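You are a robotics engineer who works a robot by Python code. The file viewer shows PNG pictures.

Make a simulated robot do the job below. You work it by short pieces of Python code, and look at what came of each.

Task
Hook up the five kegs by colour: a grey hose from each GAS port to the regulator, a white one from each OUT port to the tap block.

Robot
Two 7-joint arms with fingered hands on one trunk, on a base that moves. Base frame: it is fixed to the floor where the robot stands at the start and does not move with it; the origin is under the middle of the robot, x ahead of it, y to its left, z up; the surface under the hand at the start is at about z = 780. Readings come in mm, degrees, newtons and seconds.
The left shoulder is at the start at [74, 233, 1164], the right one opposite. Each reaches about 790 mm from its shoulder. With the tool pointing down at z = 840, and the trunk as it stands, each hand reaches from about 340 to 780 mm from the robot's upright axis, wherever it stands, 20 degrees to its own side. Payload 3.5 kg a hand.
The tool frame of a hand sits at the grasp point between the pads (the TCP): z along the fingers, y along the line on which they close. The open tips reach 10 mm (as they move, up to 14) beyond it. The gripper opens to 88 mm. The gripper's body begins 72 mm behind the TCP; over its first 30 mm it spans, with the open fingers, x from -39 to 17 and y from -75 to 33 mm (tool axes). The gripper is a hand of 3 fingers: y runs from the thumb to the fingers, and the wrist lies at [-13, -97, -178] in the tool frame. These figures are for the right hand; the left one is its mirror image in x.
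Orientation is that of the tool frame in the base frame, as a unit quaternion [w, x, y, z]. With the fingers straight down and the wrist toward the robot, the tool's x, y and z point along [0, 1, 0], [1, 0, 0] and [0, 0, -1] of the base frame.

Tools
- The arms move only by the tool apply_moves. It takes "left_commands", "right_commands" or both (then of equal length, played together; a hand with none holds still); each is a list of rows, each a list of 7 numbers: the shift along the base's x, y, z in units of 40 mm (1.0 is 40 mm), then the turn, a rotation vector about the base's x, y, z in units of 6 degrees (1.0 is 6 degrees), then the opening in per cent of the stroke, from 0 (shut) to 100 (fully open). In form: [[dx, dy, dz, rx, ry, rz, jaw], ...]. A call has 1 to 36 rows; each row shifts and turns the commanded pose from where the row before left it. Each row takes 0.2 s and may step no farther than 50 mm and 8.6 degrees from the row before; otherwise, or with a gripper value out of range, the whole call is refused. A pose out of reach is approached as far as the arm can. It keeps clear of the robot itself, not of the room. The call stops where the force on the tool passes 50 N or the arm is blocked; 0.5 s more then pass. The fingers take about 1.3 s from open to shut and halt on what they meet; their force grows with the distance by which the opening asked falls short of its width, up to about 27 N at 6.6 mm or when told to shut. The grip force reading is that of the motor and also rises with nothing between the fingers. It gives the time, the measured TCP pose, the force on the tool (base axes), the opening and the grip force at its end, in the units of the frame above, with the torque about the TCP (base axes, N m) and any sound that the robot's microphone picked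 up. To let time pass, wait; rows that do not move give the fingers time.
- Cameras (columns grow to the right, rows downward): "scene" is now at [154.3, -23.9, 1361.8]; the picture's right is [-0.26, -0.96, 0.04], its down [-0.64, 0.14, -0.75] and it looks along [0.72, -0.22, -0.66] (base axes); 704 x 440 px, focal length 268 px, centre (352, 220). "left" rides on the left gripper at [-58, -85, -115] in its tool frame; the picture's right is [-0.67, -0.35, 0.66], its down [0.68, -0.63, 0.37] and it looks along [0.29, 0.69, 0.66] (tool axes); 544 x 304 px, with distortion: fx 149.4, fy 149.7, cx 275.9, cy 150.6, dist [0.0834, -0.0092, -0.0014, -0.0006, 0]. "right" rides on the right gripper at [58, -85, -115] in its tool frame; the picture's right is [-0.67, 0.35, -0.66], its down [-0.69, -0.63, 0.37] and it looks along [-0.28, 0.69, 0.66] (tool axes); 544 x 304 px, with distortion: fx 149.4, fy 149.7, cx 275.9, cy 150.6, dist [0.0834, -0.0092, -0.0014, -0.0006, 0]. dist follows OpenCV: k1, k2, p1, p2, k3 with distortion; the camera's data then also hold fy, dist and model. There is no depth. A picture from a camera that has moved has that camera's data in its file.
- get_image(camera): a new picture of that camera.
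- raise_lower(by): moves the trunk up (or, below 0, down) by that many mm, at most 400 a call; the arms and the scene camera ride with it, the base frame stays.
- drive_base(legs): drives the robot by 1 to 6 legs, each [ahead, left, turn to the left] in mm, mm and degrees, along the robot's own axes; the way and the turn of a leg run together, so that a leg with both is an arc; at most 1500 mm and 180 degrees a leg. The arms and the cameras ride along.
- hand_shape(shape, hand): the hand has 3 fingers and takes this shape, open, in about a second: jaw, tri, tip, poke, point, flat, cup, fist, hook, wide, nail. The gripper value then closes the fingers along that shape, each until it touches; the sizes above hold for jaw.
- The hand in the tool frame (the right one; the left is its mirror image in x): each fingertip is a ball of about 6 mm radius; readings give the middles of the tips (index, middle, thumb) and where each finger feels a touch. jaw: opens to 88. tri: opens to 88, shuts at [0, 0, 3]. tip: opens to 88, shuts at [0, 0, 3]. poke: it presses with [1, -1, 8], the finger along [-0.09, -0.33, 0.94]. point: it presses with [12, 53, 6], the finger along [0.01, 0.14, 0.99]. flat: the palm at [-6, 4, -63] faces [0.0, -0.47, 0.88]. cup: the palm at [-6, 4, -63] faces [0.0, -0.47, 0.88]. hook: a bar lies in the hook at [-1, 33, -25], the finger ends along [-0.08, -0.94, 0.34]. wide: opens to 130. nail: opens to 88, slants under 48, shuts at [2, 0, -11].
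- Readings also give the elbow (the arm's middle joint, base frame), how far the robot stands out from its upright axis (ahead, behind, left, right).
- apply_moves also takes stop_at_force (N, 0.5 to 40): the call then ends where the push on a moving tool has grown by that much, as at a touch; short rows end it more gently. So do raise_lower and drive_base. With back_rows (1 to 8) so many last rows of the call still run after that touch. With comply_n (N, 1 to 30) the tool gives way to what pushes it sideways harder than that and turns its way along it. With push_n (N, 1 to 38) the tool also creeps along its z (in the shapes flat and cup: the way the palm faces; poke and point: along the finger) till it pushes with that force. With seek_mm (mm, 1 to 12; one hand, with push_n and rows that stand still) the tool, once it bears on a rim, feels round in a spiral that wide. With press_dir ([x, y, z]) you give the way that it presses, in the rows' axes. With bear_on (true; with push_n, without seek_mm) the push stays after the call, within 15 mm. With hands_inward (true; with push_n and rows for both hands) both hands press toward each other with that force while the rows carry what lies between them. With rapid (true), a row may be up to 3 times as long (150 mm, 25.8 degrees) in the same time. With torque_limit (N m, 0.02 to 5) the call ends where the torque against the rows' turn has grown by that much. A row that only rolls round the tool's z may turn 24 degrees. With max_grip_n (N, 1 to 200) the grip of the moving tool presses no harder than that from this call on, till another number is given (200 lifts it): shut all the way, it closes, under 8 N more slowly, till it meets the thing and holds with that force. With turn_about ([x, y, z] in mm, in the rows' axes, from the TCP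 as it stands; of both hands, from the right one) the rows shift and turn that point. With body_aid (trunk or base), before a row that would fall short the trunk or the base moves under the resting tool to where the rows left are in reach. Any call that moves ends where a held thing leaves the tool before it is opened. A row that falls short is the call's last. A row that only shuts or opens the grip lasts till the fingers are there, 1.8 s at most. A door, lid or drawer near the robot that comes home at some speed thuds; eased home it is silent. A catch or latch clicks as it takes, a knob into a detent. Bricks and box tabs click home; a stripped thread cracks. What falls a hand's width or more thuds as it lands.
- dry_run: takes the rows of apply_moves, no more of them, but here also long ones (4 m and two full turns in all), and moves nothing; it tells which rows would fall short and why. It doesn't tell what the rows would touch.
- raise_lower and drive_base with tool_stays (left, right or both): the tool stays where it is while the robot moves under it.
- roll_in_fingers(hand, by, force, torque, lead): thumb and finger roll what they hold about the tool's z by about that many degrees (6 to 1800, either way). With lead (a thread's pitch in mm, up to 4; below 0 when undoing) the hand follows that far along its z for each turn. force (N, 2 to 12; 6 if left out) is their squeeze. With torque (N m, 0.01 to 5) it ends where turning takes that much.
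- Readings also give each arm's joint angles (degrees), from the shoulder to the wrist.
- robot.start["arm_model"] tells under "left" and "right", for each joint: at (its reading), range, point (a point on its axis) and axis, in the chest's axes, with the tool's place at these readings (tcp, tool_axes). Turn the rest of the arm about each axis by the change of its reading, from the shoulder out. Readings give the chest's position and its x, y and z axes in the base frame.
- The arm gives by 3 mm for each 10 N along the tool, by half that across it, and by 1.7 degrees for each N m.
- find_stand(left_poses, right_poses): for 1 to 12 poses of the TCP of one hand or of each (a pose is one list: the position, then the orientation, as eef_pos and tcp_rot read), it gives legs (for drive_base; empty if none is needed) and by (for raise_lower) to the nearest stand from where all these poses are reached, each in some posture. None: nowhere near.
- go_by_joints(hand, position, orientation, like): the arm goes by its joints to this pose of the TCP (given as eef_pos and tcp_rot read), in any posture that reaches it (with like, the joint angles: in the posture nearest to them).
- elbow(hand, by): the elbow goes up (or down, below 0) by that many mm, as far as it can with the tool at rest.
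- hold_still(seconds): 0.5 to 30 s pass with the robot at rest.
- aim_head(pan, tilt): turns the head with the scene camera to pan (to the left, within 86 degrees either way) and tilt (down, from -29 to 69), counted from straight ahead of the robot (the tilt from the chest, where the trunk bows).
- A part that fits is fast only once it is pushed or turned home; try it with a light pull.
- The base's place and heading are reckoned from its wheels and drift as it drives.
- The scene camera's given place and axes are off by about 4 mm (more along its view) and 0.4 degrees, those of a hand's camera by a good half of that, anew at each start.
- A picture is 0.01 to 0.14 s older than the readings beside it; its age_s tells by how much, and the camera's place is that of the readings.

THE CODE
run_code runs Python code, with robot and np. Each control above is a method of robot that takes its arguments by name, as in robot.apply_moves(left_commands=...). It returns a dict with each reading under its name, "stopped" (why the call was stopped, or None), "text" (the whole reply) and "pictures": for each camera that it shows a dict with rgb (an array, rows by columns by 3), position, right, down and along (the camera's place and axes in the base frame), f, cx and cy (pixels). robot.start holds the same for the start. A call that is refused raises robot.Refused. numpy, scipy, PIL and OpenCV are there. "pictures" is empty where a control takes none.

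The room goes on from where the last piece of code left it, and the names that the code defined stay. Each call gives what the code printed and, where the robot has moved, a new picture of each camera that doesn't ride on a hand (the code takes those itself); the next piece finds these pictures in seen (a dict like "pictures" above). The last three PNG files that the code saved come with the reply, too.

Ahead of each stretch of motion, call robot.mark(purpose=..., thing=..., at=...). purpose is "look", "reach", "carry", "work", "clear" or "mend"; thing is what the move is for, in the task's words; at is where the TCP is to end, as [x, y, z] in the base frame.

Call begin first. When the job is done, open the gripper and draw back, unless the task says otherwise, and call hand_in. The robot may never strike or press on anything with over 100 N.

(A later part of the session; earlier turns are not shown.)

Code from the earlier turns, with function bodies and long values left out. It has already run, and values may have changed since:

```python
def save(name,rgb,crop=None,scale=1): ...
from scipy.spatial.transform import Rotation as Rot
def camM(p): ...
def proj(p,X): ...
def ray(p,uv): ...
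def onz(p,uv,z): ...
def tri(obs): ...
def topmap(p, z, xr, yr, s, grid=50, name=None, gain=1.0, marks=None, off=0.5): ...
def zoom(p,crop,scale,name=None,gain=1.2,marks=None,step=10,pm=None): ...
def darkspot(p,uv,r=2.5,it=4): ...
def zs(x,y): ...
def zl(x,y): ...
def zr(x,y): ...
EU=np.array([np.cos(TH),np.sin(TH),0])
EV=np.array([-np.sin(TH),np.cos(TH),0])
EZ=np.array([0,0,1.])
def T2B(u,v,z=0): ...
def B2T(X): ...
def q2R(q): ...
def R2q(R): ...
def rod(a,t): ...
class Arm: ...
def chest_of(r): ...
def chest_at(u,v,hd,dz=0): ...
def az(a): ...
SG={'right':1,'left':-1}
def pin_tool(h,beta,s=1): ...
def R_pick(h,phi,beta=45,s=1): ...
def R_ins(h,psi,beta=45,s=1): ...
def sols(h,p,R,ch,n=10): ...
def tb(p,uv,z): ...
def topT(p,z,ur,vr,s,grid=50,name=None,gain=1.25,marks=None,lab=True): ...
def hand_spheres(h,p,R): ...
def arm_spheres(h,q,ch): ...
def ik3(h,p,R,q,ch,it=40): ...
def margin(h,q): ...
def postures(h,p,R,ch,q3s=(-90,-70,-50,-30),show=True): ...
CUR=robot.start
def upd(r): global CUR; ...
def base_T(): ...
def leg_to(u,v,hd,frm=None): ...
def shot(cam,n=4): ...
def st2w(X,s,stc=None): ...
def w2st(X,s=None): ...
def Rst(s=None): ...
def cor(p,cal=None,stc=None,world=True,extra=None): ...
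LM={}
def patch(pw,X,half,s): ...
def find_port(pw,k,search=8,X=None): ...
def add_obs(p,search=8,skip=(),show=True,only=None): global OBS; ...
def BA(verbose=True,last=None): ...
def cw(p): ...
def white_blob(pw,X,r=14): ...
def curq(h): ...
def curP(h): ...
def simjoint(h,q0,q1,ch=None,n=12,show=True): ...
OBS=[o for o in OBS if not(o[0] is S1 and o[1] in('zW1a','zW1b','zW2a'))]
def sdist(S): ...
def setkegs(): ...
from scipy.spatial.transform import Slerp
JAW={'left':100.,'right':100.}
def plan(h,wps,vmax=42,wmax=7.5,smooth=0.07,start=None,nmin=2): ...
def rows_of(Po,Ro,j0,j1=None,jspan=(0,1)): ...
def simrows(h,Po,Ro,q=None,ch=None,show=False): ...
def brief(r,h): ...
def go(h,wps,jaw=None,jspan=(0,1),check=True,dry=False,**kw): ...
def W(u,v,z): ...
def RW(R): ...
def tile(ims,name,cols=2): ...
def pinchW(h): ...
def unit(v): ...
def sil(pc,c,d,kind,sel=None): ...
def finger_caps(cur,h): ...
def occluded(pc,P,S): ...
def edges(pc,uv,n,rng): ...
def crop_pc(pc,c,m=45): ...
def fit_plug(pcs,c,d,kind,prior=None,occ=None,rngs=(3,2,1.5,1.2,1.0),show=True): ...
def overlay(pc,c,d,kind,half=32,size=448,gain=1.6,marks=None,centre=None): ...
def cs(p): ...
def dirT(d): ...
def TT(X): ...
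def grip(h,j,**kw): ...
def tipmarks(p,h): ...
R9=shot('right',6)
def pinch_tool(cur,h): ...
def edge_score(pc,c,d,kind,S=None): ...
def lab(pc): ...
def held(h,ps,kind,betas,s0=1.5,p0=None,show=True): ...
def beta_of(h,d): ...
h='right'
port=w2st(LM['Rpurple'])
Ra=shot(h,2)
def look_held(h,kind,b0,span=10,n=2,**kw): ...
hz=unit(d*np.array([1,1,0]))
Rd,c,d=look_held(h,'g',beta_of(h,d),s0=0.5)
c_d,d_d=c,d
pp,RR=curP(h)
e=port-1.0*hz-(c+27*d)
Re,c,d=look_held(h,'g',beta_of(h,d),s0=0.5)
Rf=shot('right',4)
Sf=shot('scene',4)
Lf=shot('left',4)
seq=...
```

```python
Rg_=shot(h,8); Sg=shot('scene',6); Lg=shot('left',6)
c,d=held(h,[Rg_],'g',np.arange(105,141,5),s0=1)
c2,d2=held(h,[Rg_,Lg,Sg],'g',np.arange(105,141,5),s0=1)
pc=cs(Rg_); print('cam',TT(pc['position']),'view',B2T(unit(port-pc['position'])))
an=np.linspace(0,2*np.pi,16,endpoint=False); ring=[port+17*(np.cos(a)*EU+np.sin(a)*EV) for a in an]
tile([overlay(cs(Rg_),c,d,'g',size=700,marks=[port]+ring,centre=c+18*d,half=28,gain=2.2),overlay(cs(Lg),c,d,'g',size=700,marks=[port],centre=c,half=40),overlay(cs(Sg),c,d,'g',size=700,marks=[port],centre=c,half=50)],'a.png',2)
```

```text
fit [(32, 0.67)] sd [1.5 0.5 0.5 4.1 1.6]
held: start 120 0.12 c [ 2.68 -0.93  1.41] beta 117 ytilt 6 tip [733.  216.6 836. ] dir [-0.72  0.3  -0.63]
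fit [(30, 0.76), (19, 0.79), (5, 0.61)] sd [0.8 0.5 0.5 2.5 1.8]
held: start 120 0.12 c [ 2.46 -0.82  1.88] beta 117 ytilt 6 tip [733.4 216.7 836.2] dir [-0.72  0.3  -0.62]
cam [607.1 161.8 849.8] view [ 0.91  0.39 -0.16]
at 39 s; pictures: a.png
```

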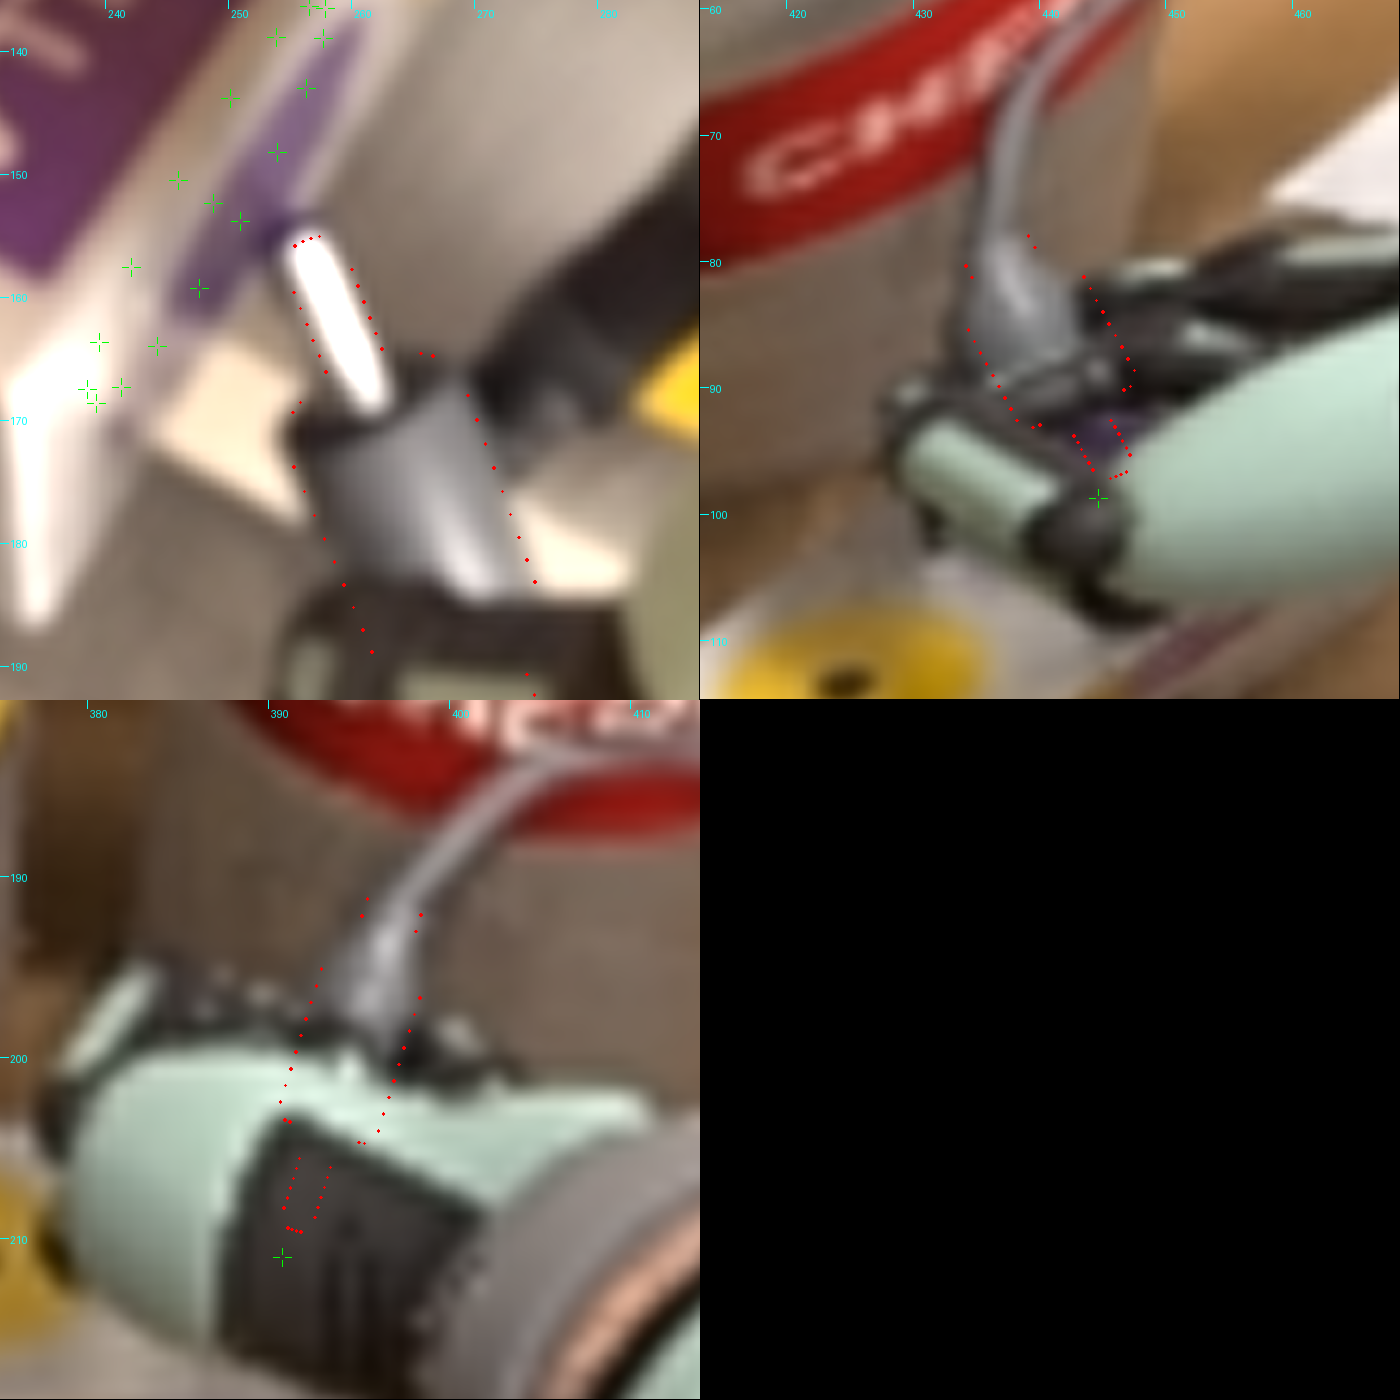

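```python
OBS=[o for o in OBS if o[1][0]!='z']; ZPRI={}
for k in [k for k in LM if k[0]=='z']: del LM[k]
LM_old=dict(LM)
BA()
for p in(R9,Ra): add_obs(p,4)
BA()
for k in LM: LM[k]=LM[k]
o=add_obs(Rg_,8); 
port=w2st(LM['Rpurple']); print(TT(port))
c,d=held(h,[Rg_],'g',np.arange(105,141,5),s0=1)
ring=[port+17*(np.cos(a)*EU+np.sin(a)*EV) for a in an]
tile([overlay(cs(Rg_),c,d,'g',size=640,marks=[port]+ring,centre=c+22*d,half=28,gain=2.2),zoom(cs(R9),(200,125,270,195),9.1,gain=2,marks=[port]+ring)],'a.png',2)
```

```text
rms [('l0', 16, 0.04), ('r0', 16, 0.07), ('s1', 19, 0.05), ('l1', 14, 0.08), ('r1', 20, 0.07), ('r1', 9, 0.11), ('r1', 5, 0.15), ('r1', 5, 0.25), ('s1', 13, 0.08), ('l1', 12, 0.11)]
scene [ 0.01 -0.24  0.17 -2.01 -5.96 -6.6  -0.05]
left [ 0.14  0.07  0.09 -1.13 -0.32  4.06  0.01]
right [-0.01  0.05 -0.35  1.24  0.46 -0.17  0.15]
{1: array([5.89, 6.48, 0.21])}
ex [[ 0.02  0.01  0.02  0.09 -0.1  -0.39]
 [ 0.   -0.03 -0.01 -0.04 -0.06  0.  ]
 [ 0.02  0.02  0.    0.2   0.02 -0.24]]
z keg/block/plug 973.9 829.1 None
right 1 {'Rred': (-0.0, -0.2, 17.1), 'Rblue': (0.3, -0.5, 16.8), 'Rgreen': (0.1, -1.1, 17.5), 'Ryellow': (-0.6, -0.8, 17.1), 'Rpurple': (0.6, 0.6, 18.0)}
right 1 {'Rred': (-0.1, -0.2, 17.1), 'Rblue': (0.3, -0.5, 16.8), 'Rgreen': (0.2, -1.0, 17.5), 'Ryellow': (-0.5, -0.6, 17.1), 'Rpurple': (0.6, 0.6, 18.0)}
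rms [('r0', 16, 0.07), ('s1', 19, 0.05), ('l1', 14, 0.08), ('r1', 20, 0.07), ('r1', 9, 0.12), ('r1', 5, 0.15), ('s1', 13, 0.08), ('l1', 12, 0.11), ('r1', 5, 0.24), ('r1', 5, 0.23)]
scene [ 0.02 -0.23  0.17 -2.18 -5.95 -6.77 -0.05]
left [ 0.15  0.06  0.08 -1.34 -0.19  4.09  0.01]
right [-0.02  0.04 -0.35  1.31  0.39 -0.46  0.19]
{1: array([5.92, 6.6 , 0.21])}
ex [[ 0.02  0.02 -0.    0.19  0.02 -0.24]
 [ 0.    0.    0.01  0.06 -0.06 -0.28]
 [ 0.    0.    0.01  0.05 -0.02 -0.3 ]]
z keg/block/plug 973.8 828.9 None
right 1 {}
[733.8 216.3 828.9]
fit [(31, 0.58)] sd [1.5 0.5 0.5 3.8 1.6]
held: start 120 0.12 c [ 2.33 -0.81  1.1 ] beta 115 ytilt 6 tip [733.3 216.4 835.8] dir [-0.7   0.3  -0.65]
at 39 s; pictures: a.png
```

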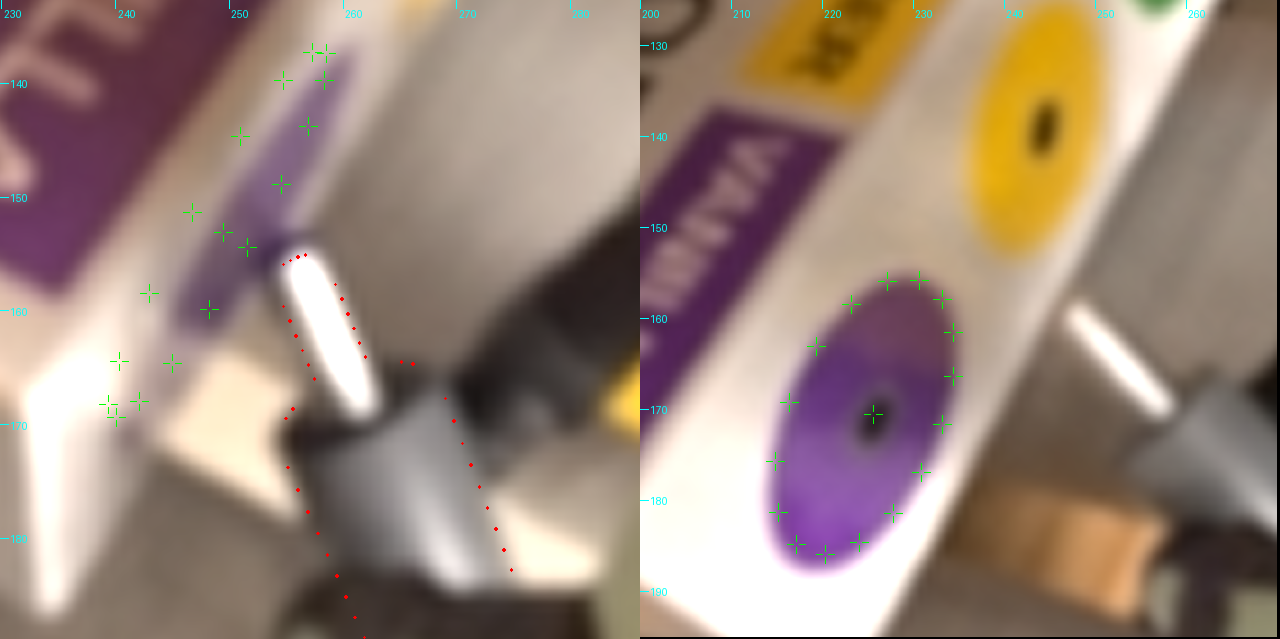

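```python
robot.mark(purpose='work',thing='grey hose plug into the regulator purple port',at=(port+np.array([0,0,14])).tolist())
port=w2st(LM['Rpurple'])+np.array([0,0,.8])
pp,RR=curP(h); B=c+26*d; e=port+np.array([0,0,0.3])-B; print(B2T(e))
go(h,[(pp+e-2.5*d+np.array([0,0,1.5]),RR),(pp+e,RR)],check=False,vmax=2,smooth=0)
Rh,c,d=look_held(h,'g',116,s0=1,n=4); print(CUR['right_fingertips'])
ring=[port+17*(np.cos(a)*EU+np.sin(a)*EV) for a in an]
tile([overlay(cs(Rh),c,d,'g',size=640,marks=[port],centre=c+22*d,half=24,gain=2.2),zoom(Rh,(230,130,280,180),12.8,gain=1.5)],'a.png',2)
```

```text
[-0.15  0.23 -6.49]
t 39.8 stop=None | T [751.3 209.2 849.8] F [ 0.5 -0.1  0.7] w 12.4 gf 2.8 q [ 76  45 -95  92  -8 -47  52] || right_touch: [[0.7, 5.8, 2.8], -, [-0.4, -9.0, 3.2]] ; right joints allow a turn about the tool's z of: [140.0, -60.0]
fit [(25, 0.49)] sd [1.5 0.6 0.5 4.9 1.4]
held: start 121 0.12 c [ 0.07 -0.94  1.32] beta 120 ytilt 3 tip [731.4 214.9 833.3] dir [-0.77  0.26 -0.59]
[[0.9, 10.0, 3.9], [-7.4, -3.0, -44.2], [-1.1, -13.9, 1.1]]
at 40 s; pictures: scene, a.png
```

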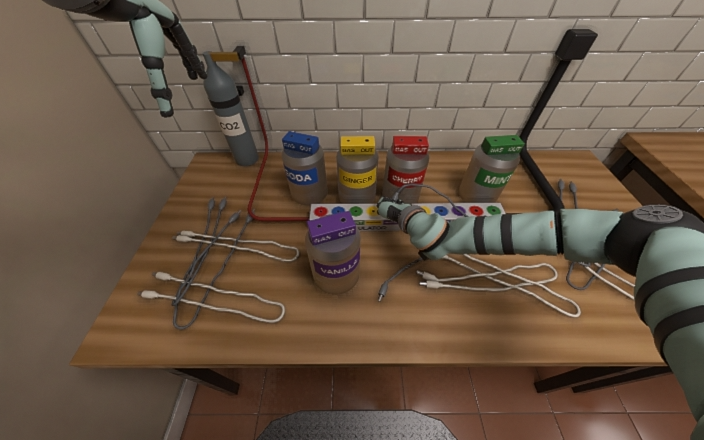

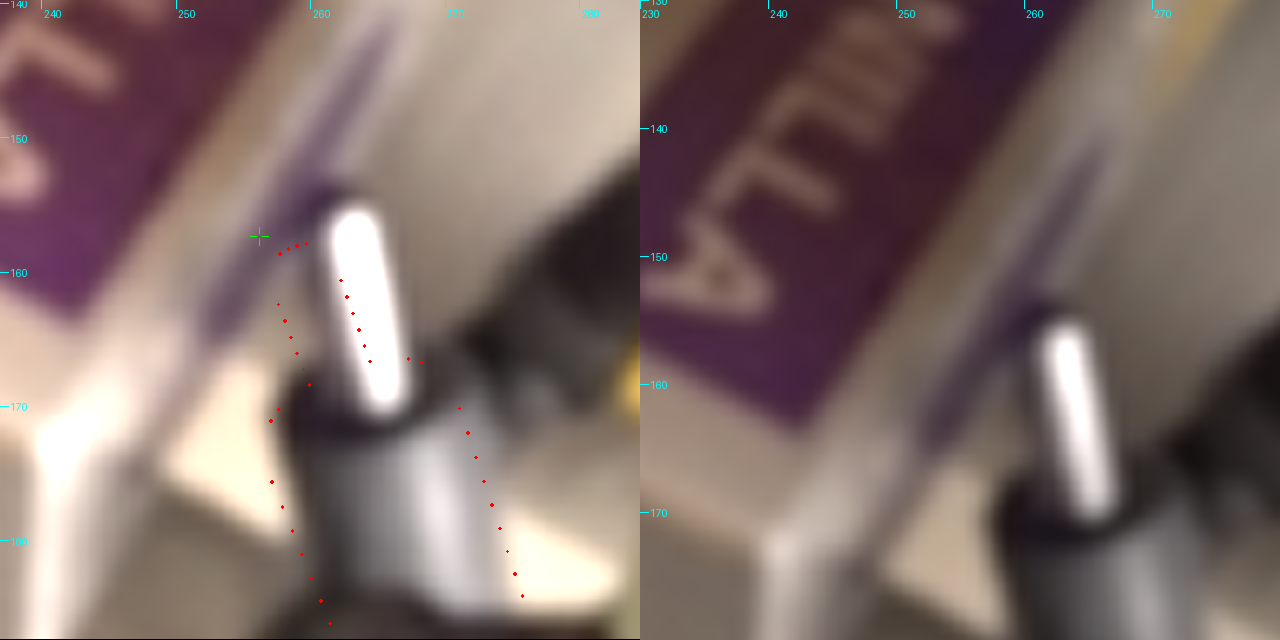

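```python
pp,RR=curP(h)
Rp=RW(R_ins(h,-58,32)); Xp=W(655,212,790.5); Rm=Slerp([0,1],Rot.from_matrix([RR,Rp]))([.15,.8]).as_matrix()
wps=[(pp+np.array([0,0,18])-6*EU,Rm[0]),(W(675,208,862),Rm[1]),(W(655,212,825),Rp),(Xp-Rp@np.array([0,-2,3])+np.array([0,0,2]),Rp)]
robot.mark(purpose='mend',thing='grey hose plug',at=wps[-1][0].tolist())
if go(h,wps,dry=True):
    r=go(h,wps,vmax=30,wmax=6); print(pinchW(h))
Ri_=shot(h,3); Si=shot('scene',3)
tile([zoom(Ri_,(215,125,315,225),6.5,gain=1.7),topT(cw(Si),788,(450,780),(-30,300),2)],'a.png',2)
```

```text
10 rows {'qend': array([ 70.,  37., -84.,  98.,  43., -86.,  76.]), 'err': 0.0, 'marg': 40, 'clear': (16, 'reg', 0)} every row is in reach
t 42.7 stop=None | T [655.4 217.4 794. ] F [0.3 0.3 0.8] w 9.6 gf 3.1 q [ 70  37 -83  99  42 -87  76] || right_touch: [[1.2, 6.1, 3.5], -, [0.1, -9.4, 2.6]] ; right joints allow a turn about the tool's z of: [110.0, -140.0]
[654.49 215.35 790.94]
at 43 s; pictures: scene, a.png
```

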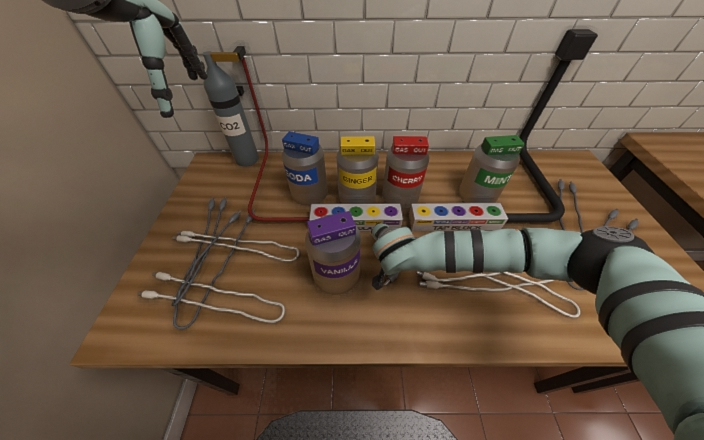

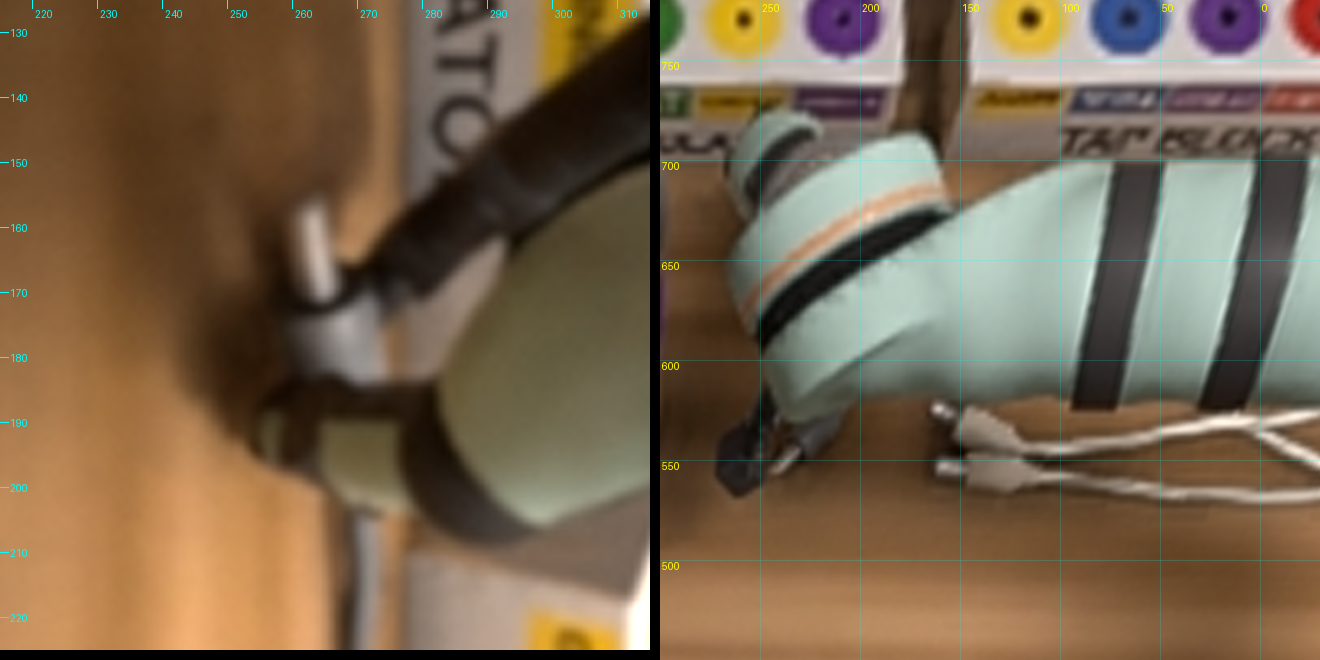

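```python
pt=np.array([0.5,-1.8,3.0]); Xp=W(654.5,215.3,789.2)
Re_=RW(R_pick(h,122,43)); pp,RR=curP(h)
Rs_=Slerp([0,1],Rot.from_matrix([RR,Re_]))(np.linspace(0.1,1,10)).as_matrix()
wps=[(Xp-R_@pt,R_) for R_ in Rs_]
robot.mark(purpose='mend',thing='grey hose plug',at=wps[-1][0].tolist())
if go(h,wps,dry=True):
    r=go(h,wps,smooth=0); print(pinchW(h),CUR['right_fingertips'])
Rj=shot(h,4); Sj=shot('scene',4)
c,d=held(h,[Rj,Sj],'g',np.arange(30,81,5),s0=1)
tile([overlay(cs(p),c,d,'g',size=560,marks=tipmarks(p,h)) for p in(Rj,Sj)],'a.png',2)
```

```text
13 rows {'qend': array([ 55.,  42., -59.,  64., 141., -50.,  -8.]), 'err': 0.0, 'marg': 23, 'clear': (-18, 'tap', 5)} every row is in reach
t 45.6 stop=None | T [655.1 217.9 798.9] F [-20.8   6.3  22.3] w 4.5 gf 5.3 q [ 53  43 -57  68 135 -48  -6] || right_touch: [[1.6, 5.7, 2.9], [-12.9, 30.0, -53.6], [1.5, -10.1, 2.9]] ; right joints allow a turn about the tool's z of: [120.0, -30.0]
[652.32 219.05 797.28] [[0.7, 7.2, 3.7], [-7.9, -2.8, -47.4], [0.6, -10.8, 1.9]]
fit [(24, 0.62), (31, 0.28)] sd [0.6 0.5 0.9 3.1 2.4]
held: start 45 0.0 c [ 0.18 -2.93  4.49] beta 51 ytilt 2 tip [637.3 242.3 798.3] dir [-0.5   0.86  0.1 ]
at 46 s; pictures: scene, a.png
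```

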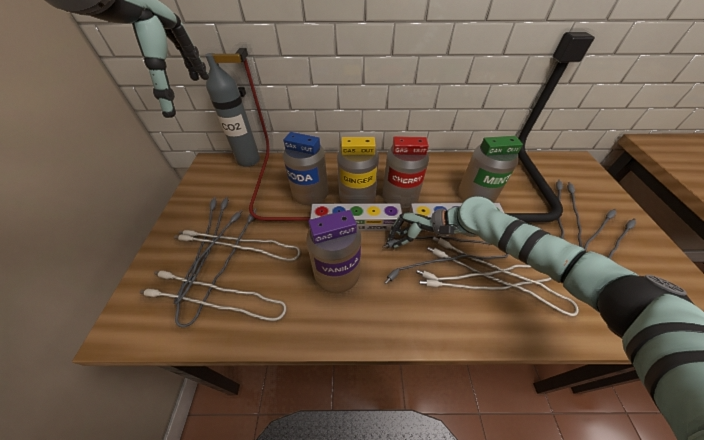

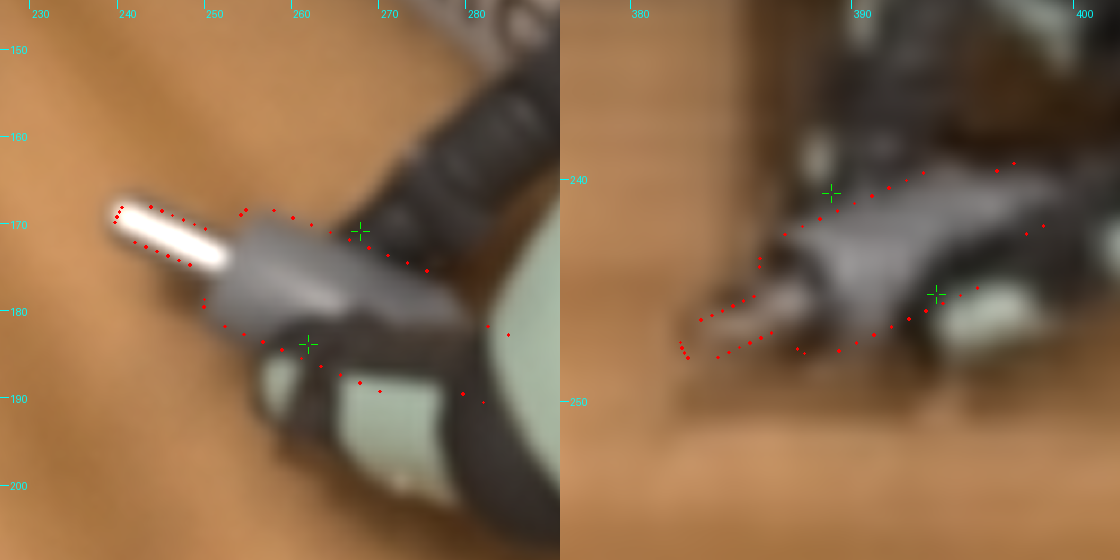

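```python
_go=go
def go(h,wps,jaw=None,minclear=3,**kw):
    pk={k:kw[k] for k in('vmax','wmax','smooth','nmin') if k in kw}
    Po,Ro=plan(h,wps,**pk); s=simrows(h,Po[1:],Ro[1:])
    if s['clear'][0]<minclear and not kw.get('dry'): print(s); raise RuntimeError('too close')
    return _go(h,wps,jaw,**kw)
pp,RR=curP(h)
robot.mark(purpose='mend',thing='grey hose plug',at=(pp+np.array([0,0,25])-12*EU).tolist())
r=_go(h,[(pp+np.array([0,0,25])-12*EU,RR)],vmax=20); print(pinchW(h),CUR['right_fingertips'])
Rk=shot(h,4); Sk=shot('scene',4)
c,d=held(h,[Rk,Sk],'g',np.arange(30,81,5),s0=1)
tile([overlay(cs(p),c,d,'g',size=560,marks=tipmarks(p,h)) for p in(Rk,Sk)],'a.png',2)
add_obs(Sk,6); OBS=[o for o in OBS if o[0] is not Sk]
```

```text
t 47.4 stop=None | T [645.8 212.4 817. ] F [ 0.5 -0.1  0.1] w 4.6 gf 3.3 q [ 54  47 -58  74 135 -48   0] || right_touch: [[1.0, 5.0, 4.0], -, [-0.8, -10.5, 2.3]] ; right joints allow a turn about the tool's z of: [140.0, -50.0]
[642.34 213.17 815.46] [[1.1, 5.9, 4.0], [-7.9, -3.1, -45.9], [0.0, -11.0, 1.7]]
fit [(25, 0.56), (30, 0.39)] sd [0.6 0.6 0.9 3.4 2.2]
held: start 55 0.0 c [ 0.49 -2.54  2.58] beta 58 ytilt -2 tip [628.  234.7 822.6] dir [-0.53  0.81  0.26]
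scene 1 {'Gblue': (-0.2, -0.3, 0.3), 'Oblue': (-0.3, -0.3, 0.5), 'Gyellow': (-0.4, -0.3, 0.5), 'Oyellow': (-0.2, -0.3, 0.7), 'Gred': (-0.5, -0.0, 0.3), 'Ored': (-0.3, -0.4, 0.5), 'Ggreen': (-0.1, -0.1, 0.4), 'Ogreen': (-0.1, -0.1, 0.6), 'Gpurple': (-0.2, -0.3, 0.7), 'Opurple': (-0.3, -0.2, 0.8), 'Rred': (-0.1, -0.3, 17.4), 'Rgreen': (-0.1, -0.4, 17.5), 'Ryellow': (0.0, -0.0, 17.1), 'Rpurple': (0.1, -0.6, 17.6)}
at 47 s; pictures: scene, a.png
```

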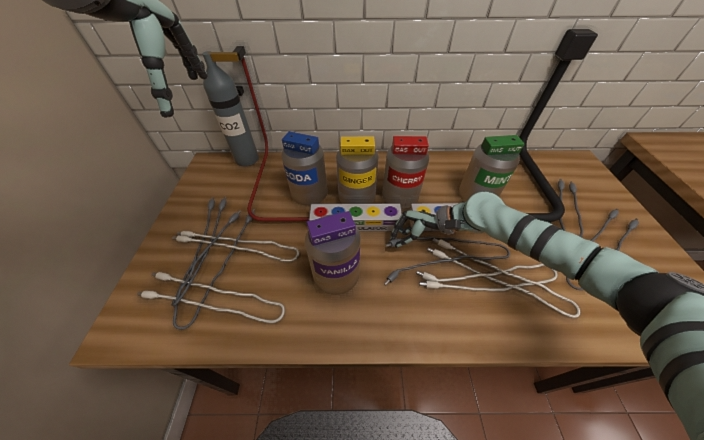

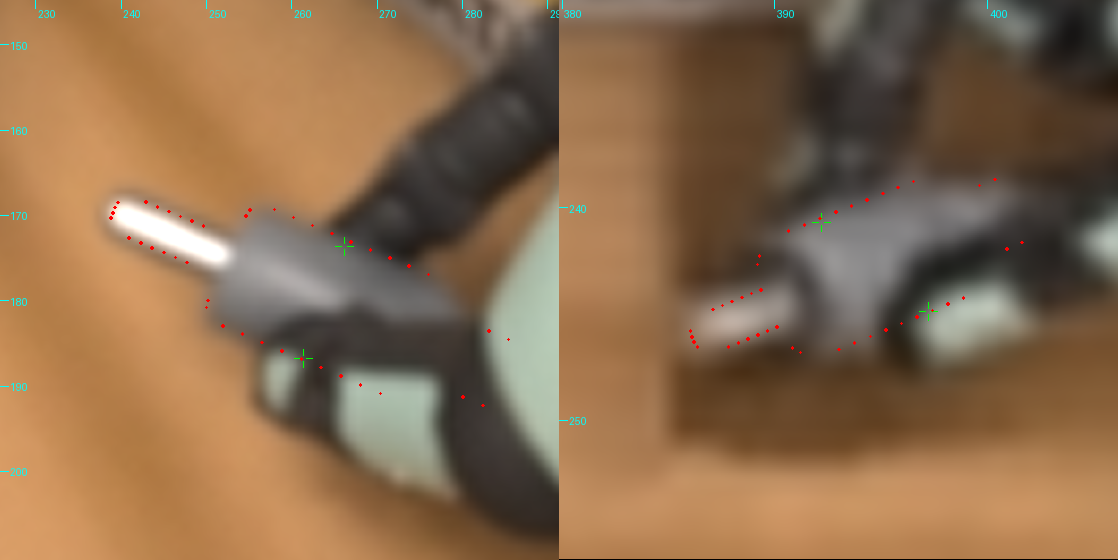

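```python
def R_for(dt,psi,lean=None):
    dt=unit(dt); f=unit(np.array([0,0,1.])-dt*dt[2]); A=np.stack([dt,f,np.cross(dt,f)],1)
    D=-EZ if lean is None else unit(lean); F=Rst().T@az(psi); F=unit(F-D*(F@D)); return np.stack([D,F,np.cross(D,F)],1)@A.T
def mids(R0_,R1_,ts): return Slerp([0,1],Rot.from_matrix([R0_,R1_]))(ts).as_matrix()
pp,RR=curP(h); dt=pin_tool(h,54); ct=np.array([0.5,-2.5,3.2]); port=w2st(LM['Rpurple'])+np.array([0,0,.8])
Ri=R_for(dt,-15); tgt=port+np.array([0,0,14])-Ri@(ct+28*dt); Rm=mids(RR,Ri,[.12,.75])
wps=[(pp+np.array([0,0,35]),Rm[0]),(W(690,215,885),Rm[1]),(tgt,Ri)]
robot.mark(purpose='carry',thing='grey hose plug to the regulator purple port',at=(tgt-np.array([0,0,28])).tolist())
go(h,wps,dry=True)
r=go(h,wps,vmax=30,wmax=6.5); print(CUR['right_fingertips'])
Rl=shot(h,6); Sl=shot('scene',6)
c,d=held(h,[Rl],'g',np.arange(35,91,5),s0=1)
tile([overlay(cs(p),c,d,'g',size=640,marks=tipmarks(p,h)+[port],centre=c+18*d,gain=1.9) for p in(Rl,Sl)],'a.png',2)
```

```text
17 rows {'qend': array([ 65.,  47., -71.,  97.,  23., -43.,  15.]), 'err': 0.0, 'marg': 29, 'clear': (10, 'tap', 5)} every row is in reach
t 51.7 stop=None | T [734.3 220.2 871.9] F [ 0.6 -0.4 -1.2] w 5.4 gf 2.9 q [ 65  47 -70  98  24 -44  14] || right_touch: [[1.3, 6.9, 3.3], -, [0.4, -8.7, 3.5]] ; right joints allow a turn about the tool's z of: [110.0, -280.0]
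[[1.4, 7.5, 3.5], [-7.9, -2.8, -44.9], [2.9, -13.0, 1.9]]
fit [(12, 0.3)] sd [1.5 0.8 1.3 3.8 4.5]
held: start 35 0.0 c [ 2.3  -3.05  3.65] beta 33 ytilt 4 tip [744.6 216.  842.7] dir [ 0.36 -0.03 -0.93]
at 54 s; pictures: scene, a.png
```

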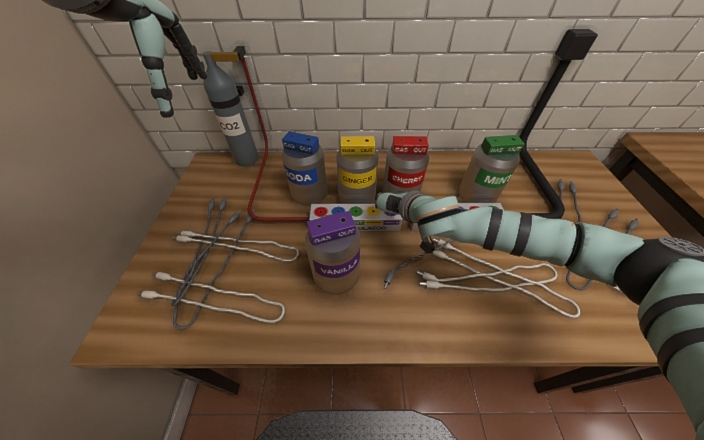

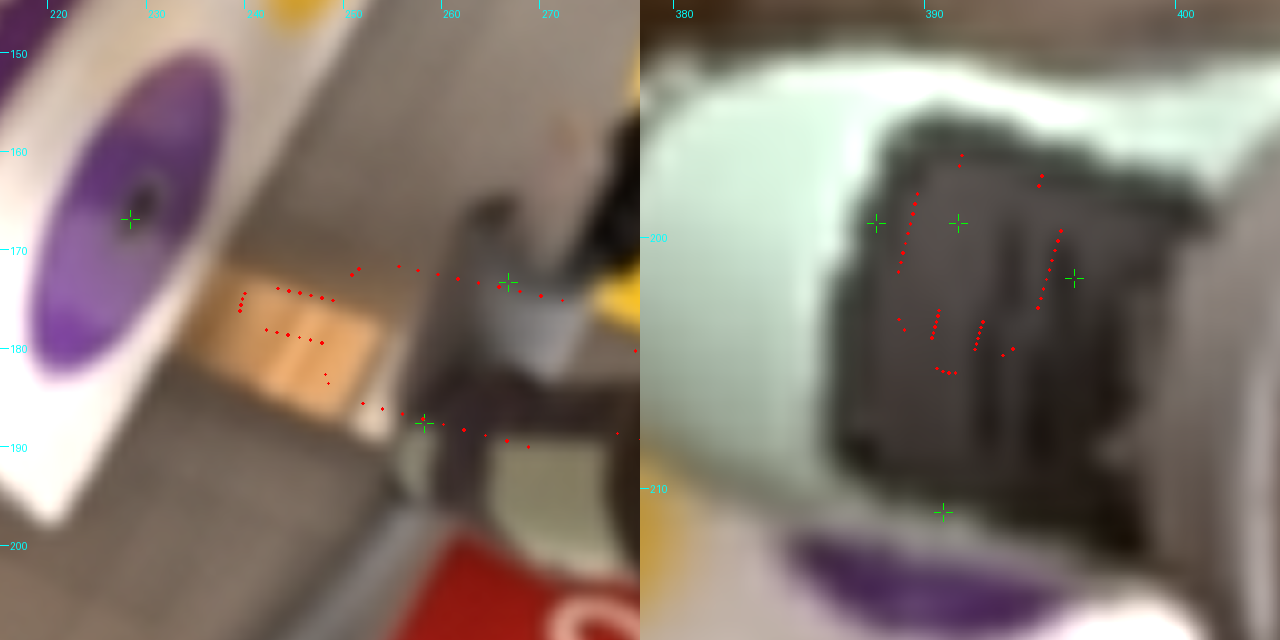

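```python
c,d=held(h,[Rl],'g',np.arange(120,181,5),s0=1)
pp,RR=curP(h); Rp=RW(R_pick(h,108,75)); Xp=W(628,218,791); Rm=mids(RR,Rp,[.15,.75])
wps=[(pp-20*EU+np.array([0,0,4]),Rm[0]),(W(650,215,850),Rm[1]),(Xp-Rp@pt+np.array([0,0,16]),Rp),(Xp-Rp@pt,Rp)]
robot.mark(purpose='mend',thing='grey hose plug',at=wps[-1][0].tolist())
go(h,wps,dry=True)
r=go(h,wps,vmax=30,wmax=6.5); print(CUR['right_fingertips'])
Rm_=shot(h,3); Sm=shot('scene',3)
tile([zoom(Rm_,(215,125,315,225),6.5,gain=1.7),topT(cw(Sm),788,(450,780),(-30,300),2)],'a.png',2)
```

```text
fit [(13, 0.61)] sd [1.5 1.4 0.9 3.4 5.1]
held: start 170 0.12 c [ 1.53 -3.02  1.55] beta 169 ytilt 3 tip [710.5 224.7 881.2] dir [-0.86  0.28  0.42]
14 rows {'qend': array([ 47.,  45., -53., 100.,  58., -60.,  65.]), 'err': 0.0, 'marg': 39, 'clear': (24, 'table', 2)} every row is in reach
t 58.4 stop=None | T [629.  217.6 794.8] F [ 0.  -1.2  1.6] w 5.7 gf 2.5 q [ 49  46 -55 101  58 -60  67] || right_touch: [[0.9, 3.9, 3.7], -, [1.9, -9.1, 2.6]] ; right joints allow a turn about the tool's z of: [100.0, -140.0]
[[2.2, 4.9, 3.4], [-7.9, -2.8, -44.9], [0.9, -10.4, 2.6]]
at 58 s; pictures: scene, a.png
```

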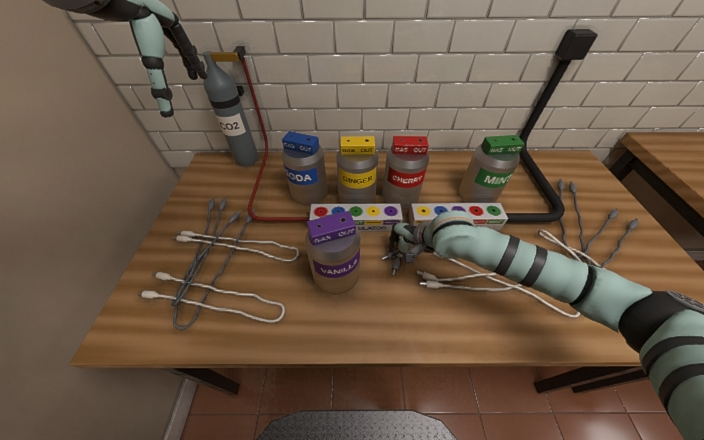

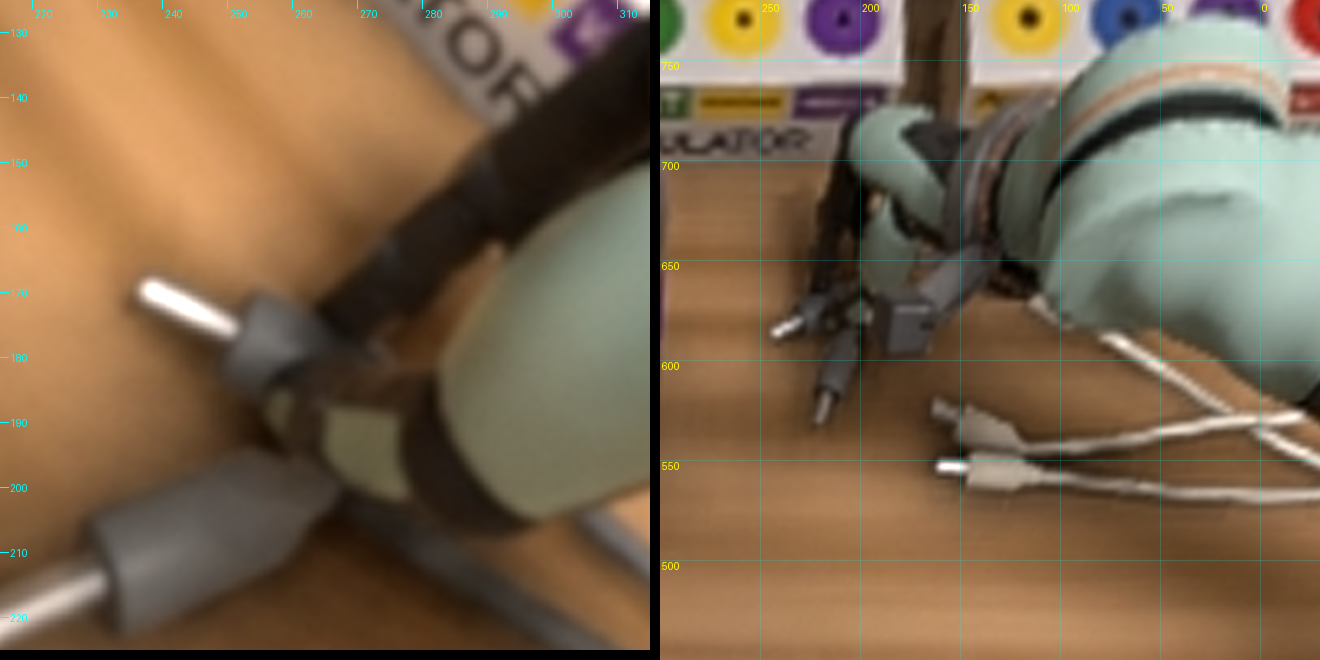

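```python
grip(h,26,max_grip_n=12)
pp,RR=curP(h)
go(h,[(pp+np.array([0,0,34]),RR)],vmax=25)
r=upd(robot.hand_shape(shape='jaw',hand=h)); JAW[h]=100; print(r['right_fingertips'])
Rn=shot(h,4); Sn=shot('scene',4)
tile([zoom(Rn,(180,130,310,260),5,gain=1.7),topT(cw(Sn),788,(520,700),(100,300),3.6,grid=20),topT(cw(Rn),788,(520,700),(100,300),3.6,grid=20,gain=1.7)],'a.png',2)
```

```text
t 59.9 stop=None | T [628.9 217.8 794.6] F [-0.2  1.   0.2] w 26.7 gf 0.1 q [ 49  46 -55 101  58 -60  67] || left_mean force: [-0.3, 0.13, 0.14] ; right_mean force: [0.5, -0.03, 0.73] ; right_touch: [-, -, [-5.2, -25.9, 4.1]] ; right joints allow a turn about the tool's z of: [100.0, -140.0]
t 61.0 stop=None | T [626.9 215.7 828.2] F [-0.5 -1.  -0.4] w 21.5 gf 0.1 q [ 51  49 -54 105  62 -64  70] || right joints allow a turn about the tool's z of: [70.0, -270.0]
[[4.2, 46.6, 3.1], [-9.0, 44.2, 4.0], [-0.5, -49.3, 1.6]]
at 62 s; pictures: scene, a.png
```

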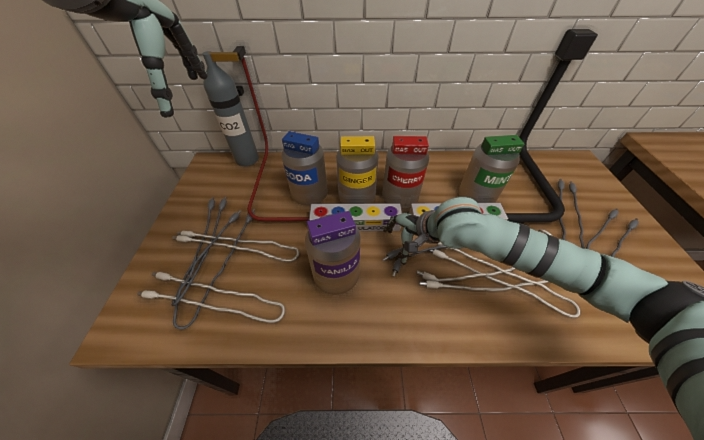

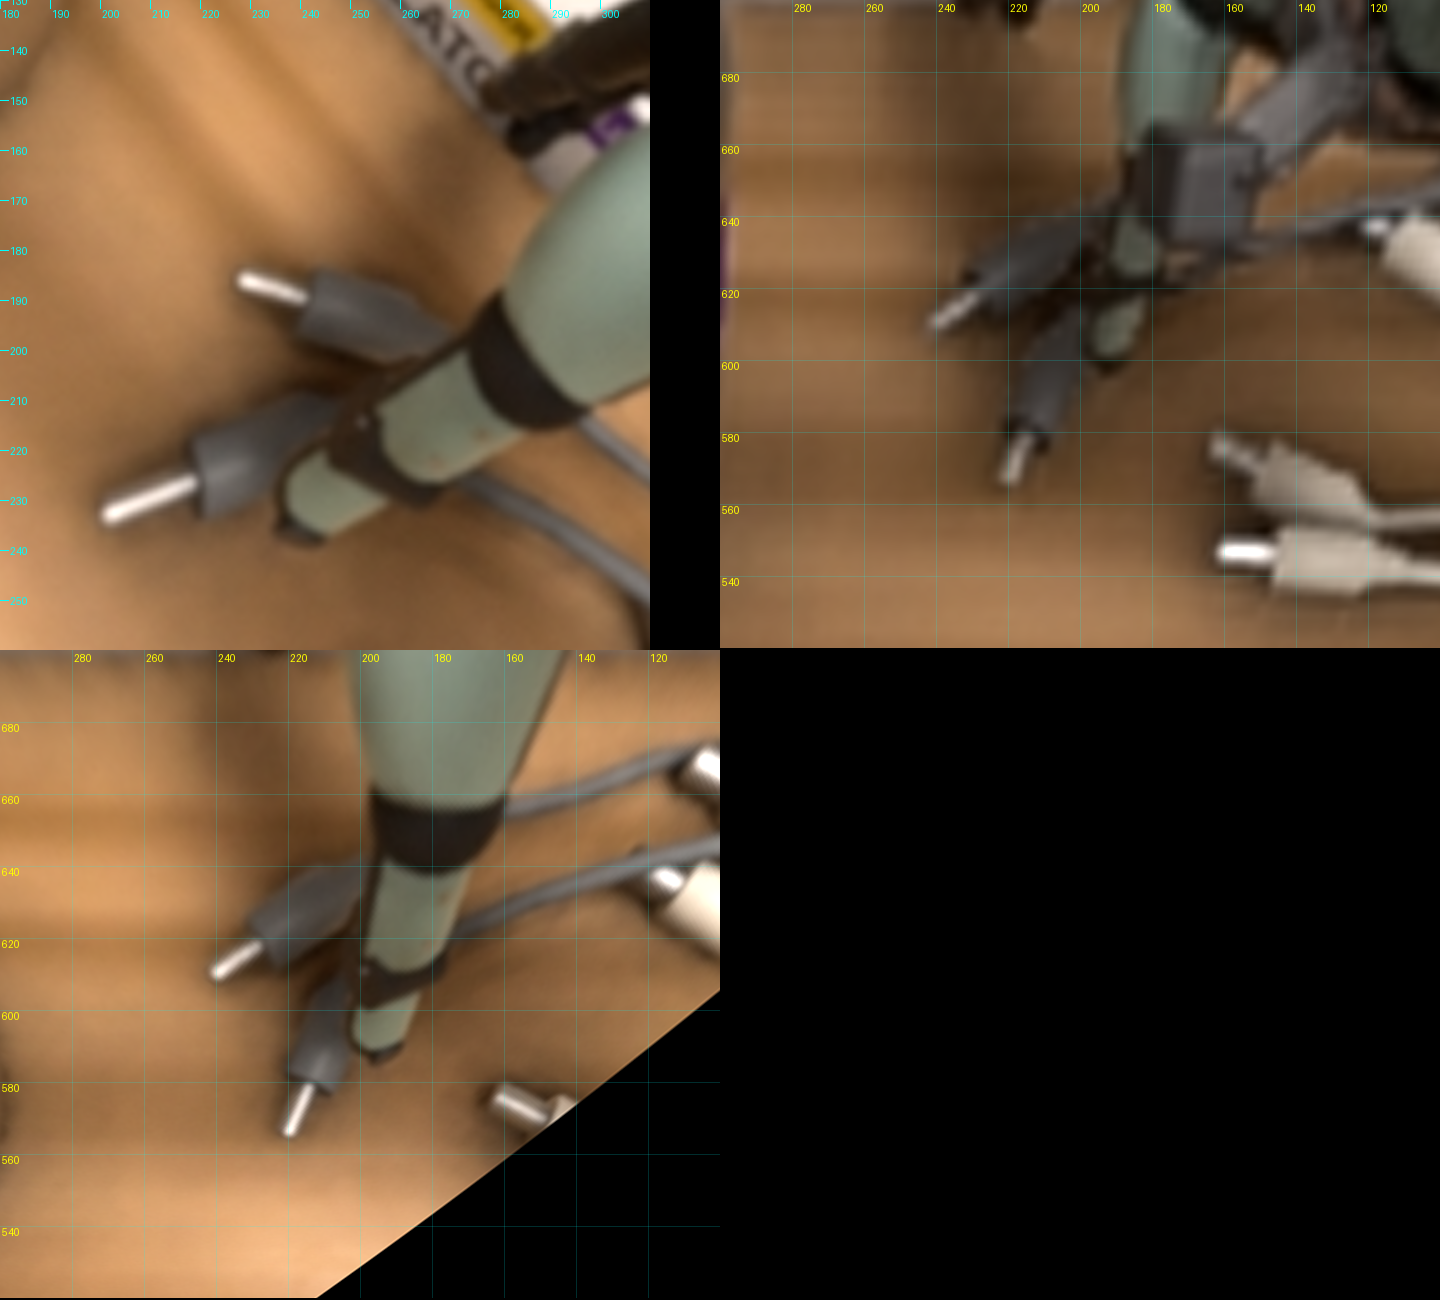

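```python
ZP=788.3
def fit_table(ps,u,v,phi,kind,hs=('right','left'),show=True,zs=0.7):
    c,d=fit_plug([cs(p) for p in ps],W(u,v,ZP),Rst().T@az(phi),kind,occ=[np.vstack([finger_caps(p['cur'],k) for k in hs]) for p in ps],prior=lambda c,d:[(c[2]-ZP)/zs,d[2]/.03],rngs=(2.2,1.6,1.2,1),show=show)
    if show: print('plug',TT(c),dirT(d))
    return c,d
def grasp_pose(h,c,d,beta=70,roll=8,s=1,a=None):
    phi=dirT(d)[0]; R=RW(R_pick(h,phi,beta,s)); p=R@pin_tool(h,beta,s); b=np.radians(beta)
    Rr=rod(p,np.radians(roll))@R
    if Rr[2,1]<0: Rr=rod(p,-np.radians(roll))@R
    dt=pin_tool(h,beta,s); nt=np.array([-SG[h]*s*np.cos(b),0,np.sin(b)])
    ft=np.array([[5,0,3],[-9,0,3],[0,0,2.]])*np.array([SG[h],1,1]); A=ft@dt; N=ft@nt
    ct=((A[0]+A[1])/2+(2 if a is None else a))*dt+(max(N[0],N[1])+N[2])/2*nt+np.array([0,-.5,0])
    return np.r_[c[:2],ZP]-Rr@ct,Rr,ct,dt
c,d=fit_table([Rn,Sn],591,210,158,'g')
tile([overlay(cs(p),c,d,'g',size=400,gain=1.9) for p in(Rn,Sn)],'a.png',2)
pg,Rg,ct,dt=grasp_pose(h,c,d); print(ct)
wps=[(pg+np.array([0,0,30]),Rg),(pg+np.array([0,0,14]),Rg)]
go(h,wps,dry=True)
postures(h,pg,Rg,chest_of(CUR),q3s=(-70,-50))
```

```text
fit [(28, 0.38), (40, 0.33)] sd [0.3 0.3 0.7 1.5 1.5]
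plug [590.6 209.9 788.3] (156.3, 0.4)
[-0.25 -0.5   4.05]
9 rows {'qend': array([ 51.,  48., -53.,  85., 122., -61., -20.]), 'err': 0.0, 'marg': 39, 'clear': (32, 'table', 2)} every row is in reach
    [ 59.  51. -70.  84. -73.  49. 123.] m48 elbow [ 399. -110. 1042.] clear 18 table 2
    [ 59.  51. -70.  84. 133. -49. -31.] m31 elbow [ 400. -110. 1042.] clear 18 table 2
    [ 48.  45. -50.  83. -94.  63. 125.] m46 elbow [ 375. -101.  992.] clear 18 table 2
    [ 48.  45. -50.  83. 120. -63. -21.] m44 elbow [ 375. -101.  992.] clear 18 table 2
at 62 s; pictures: scene, a.png
```

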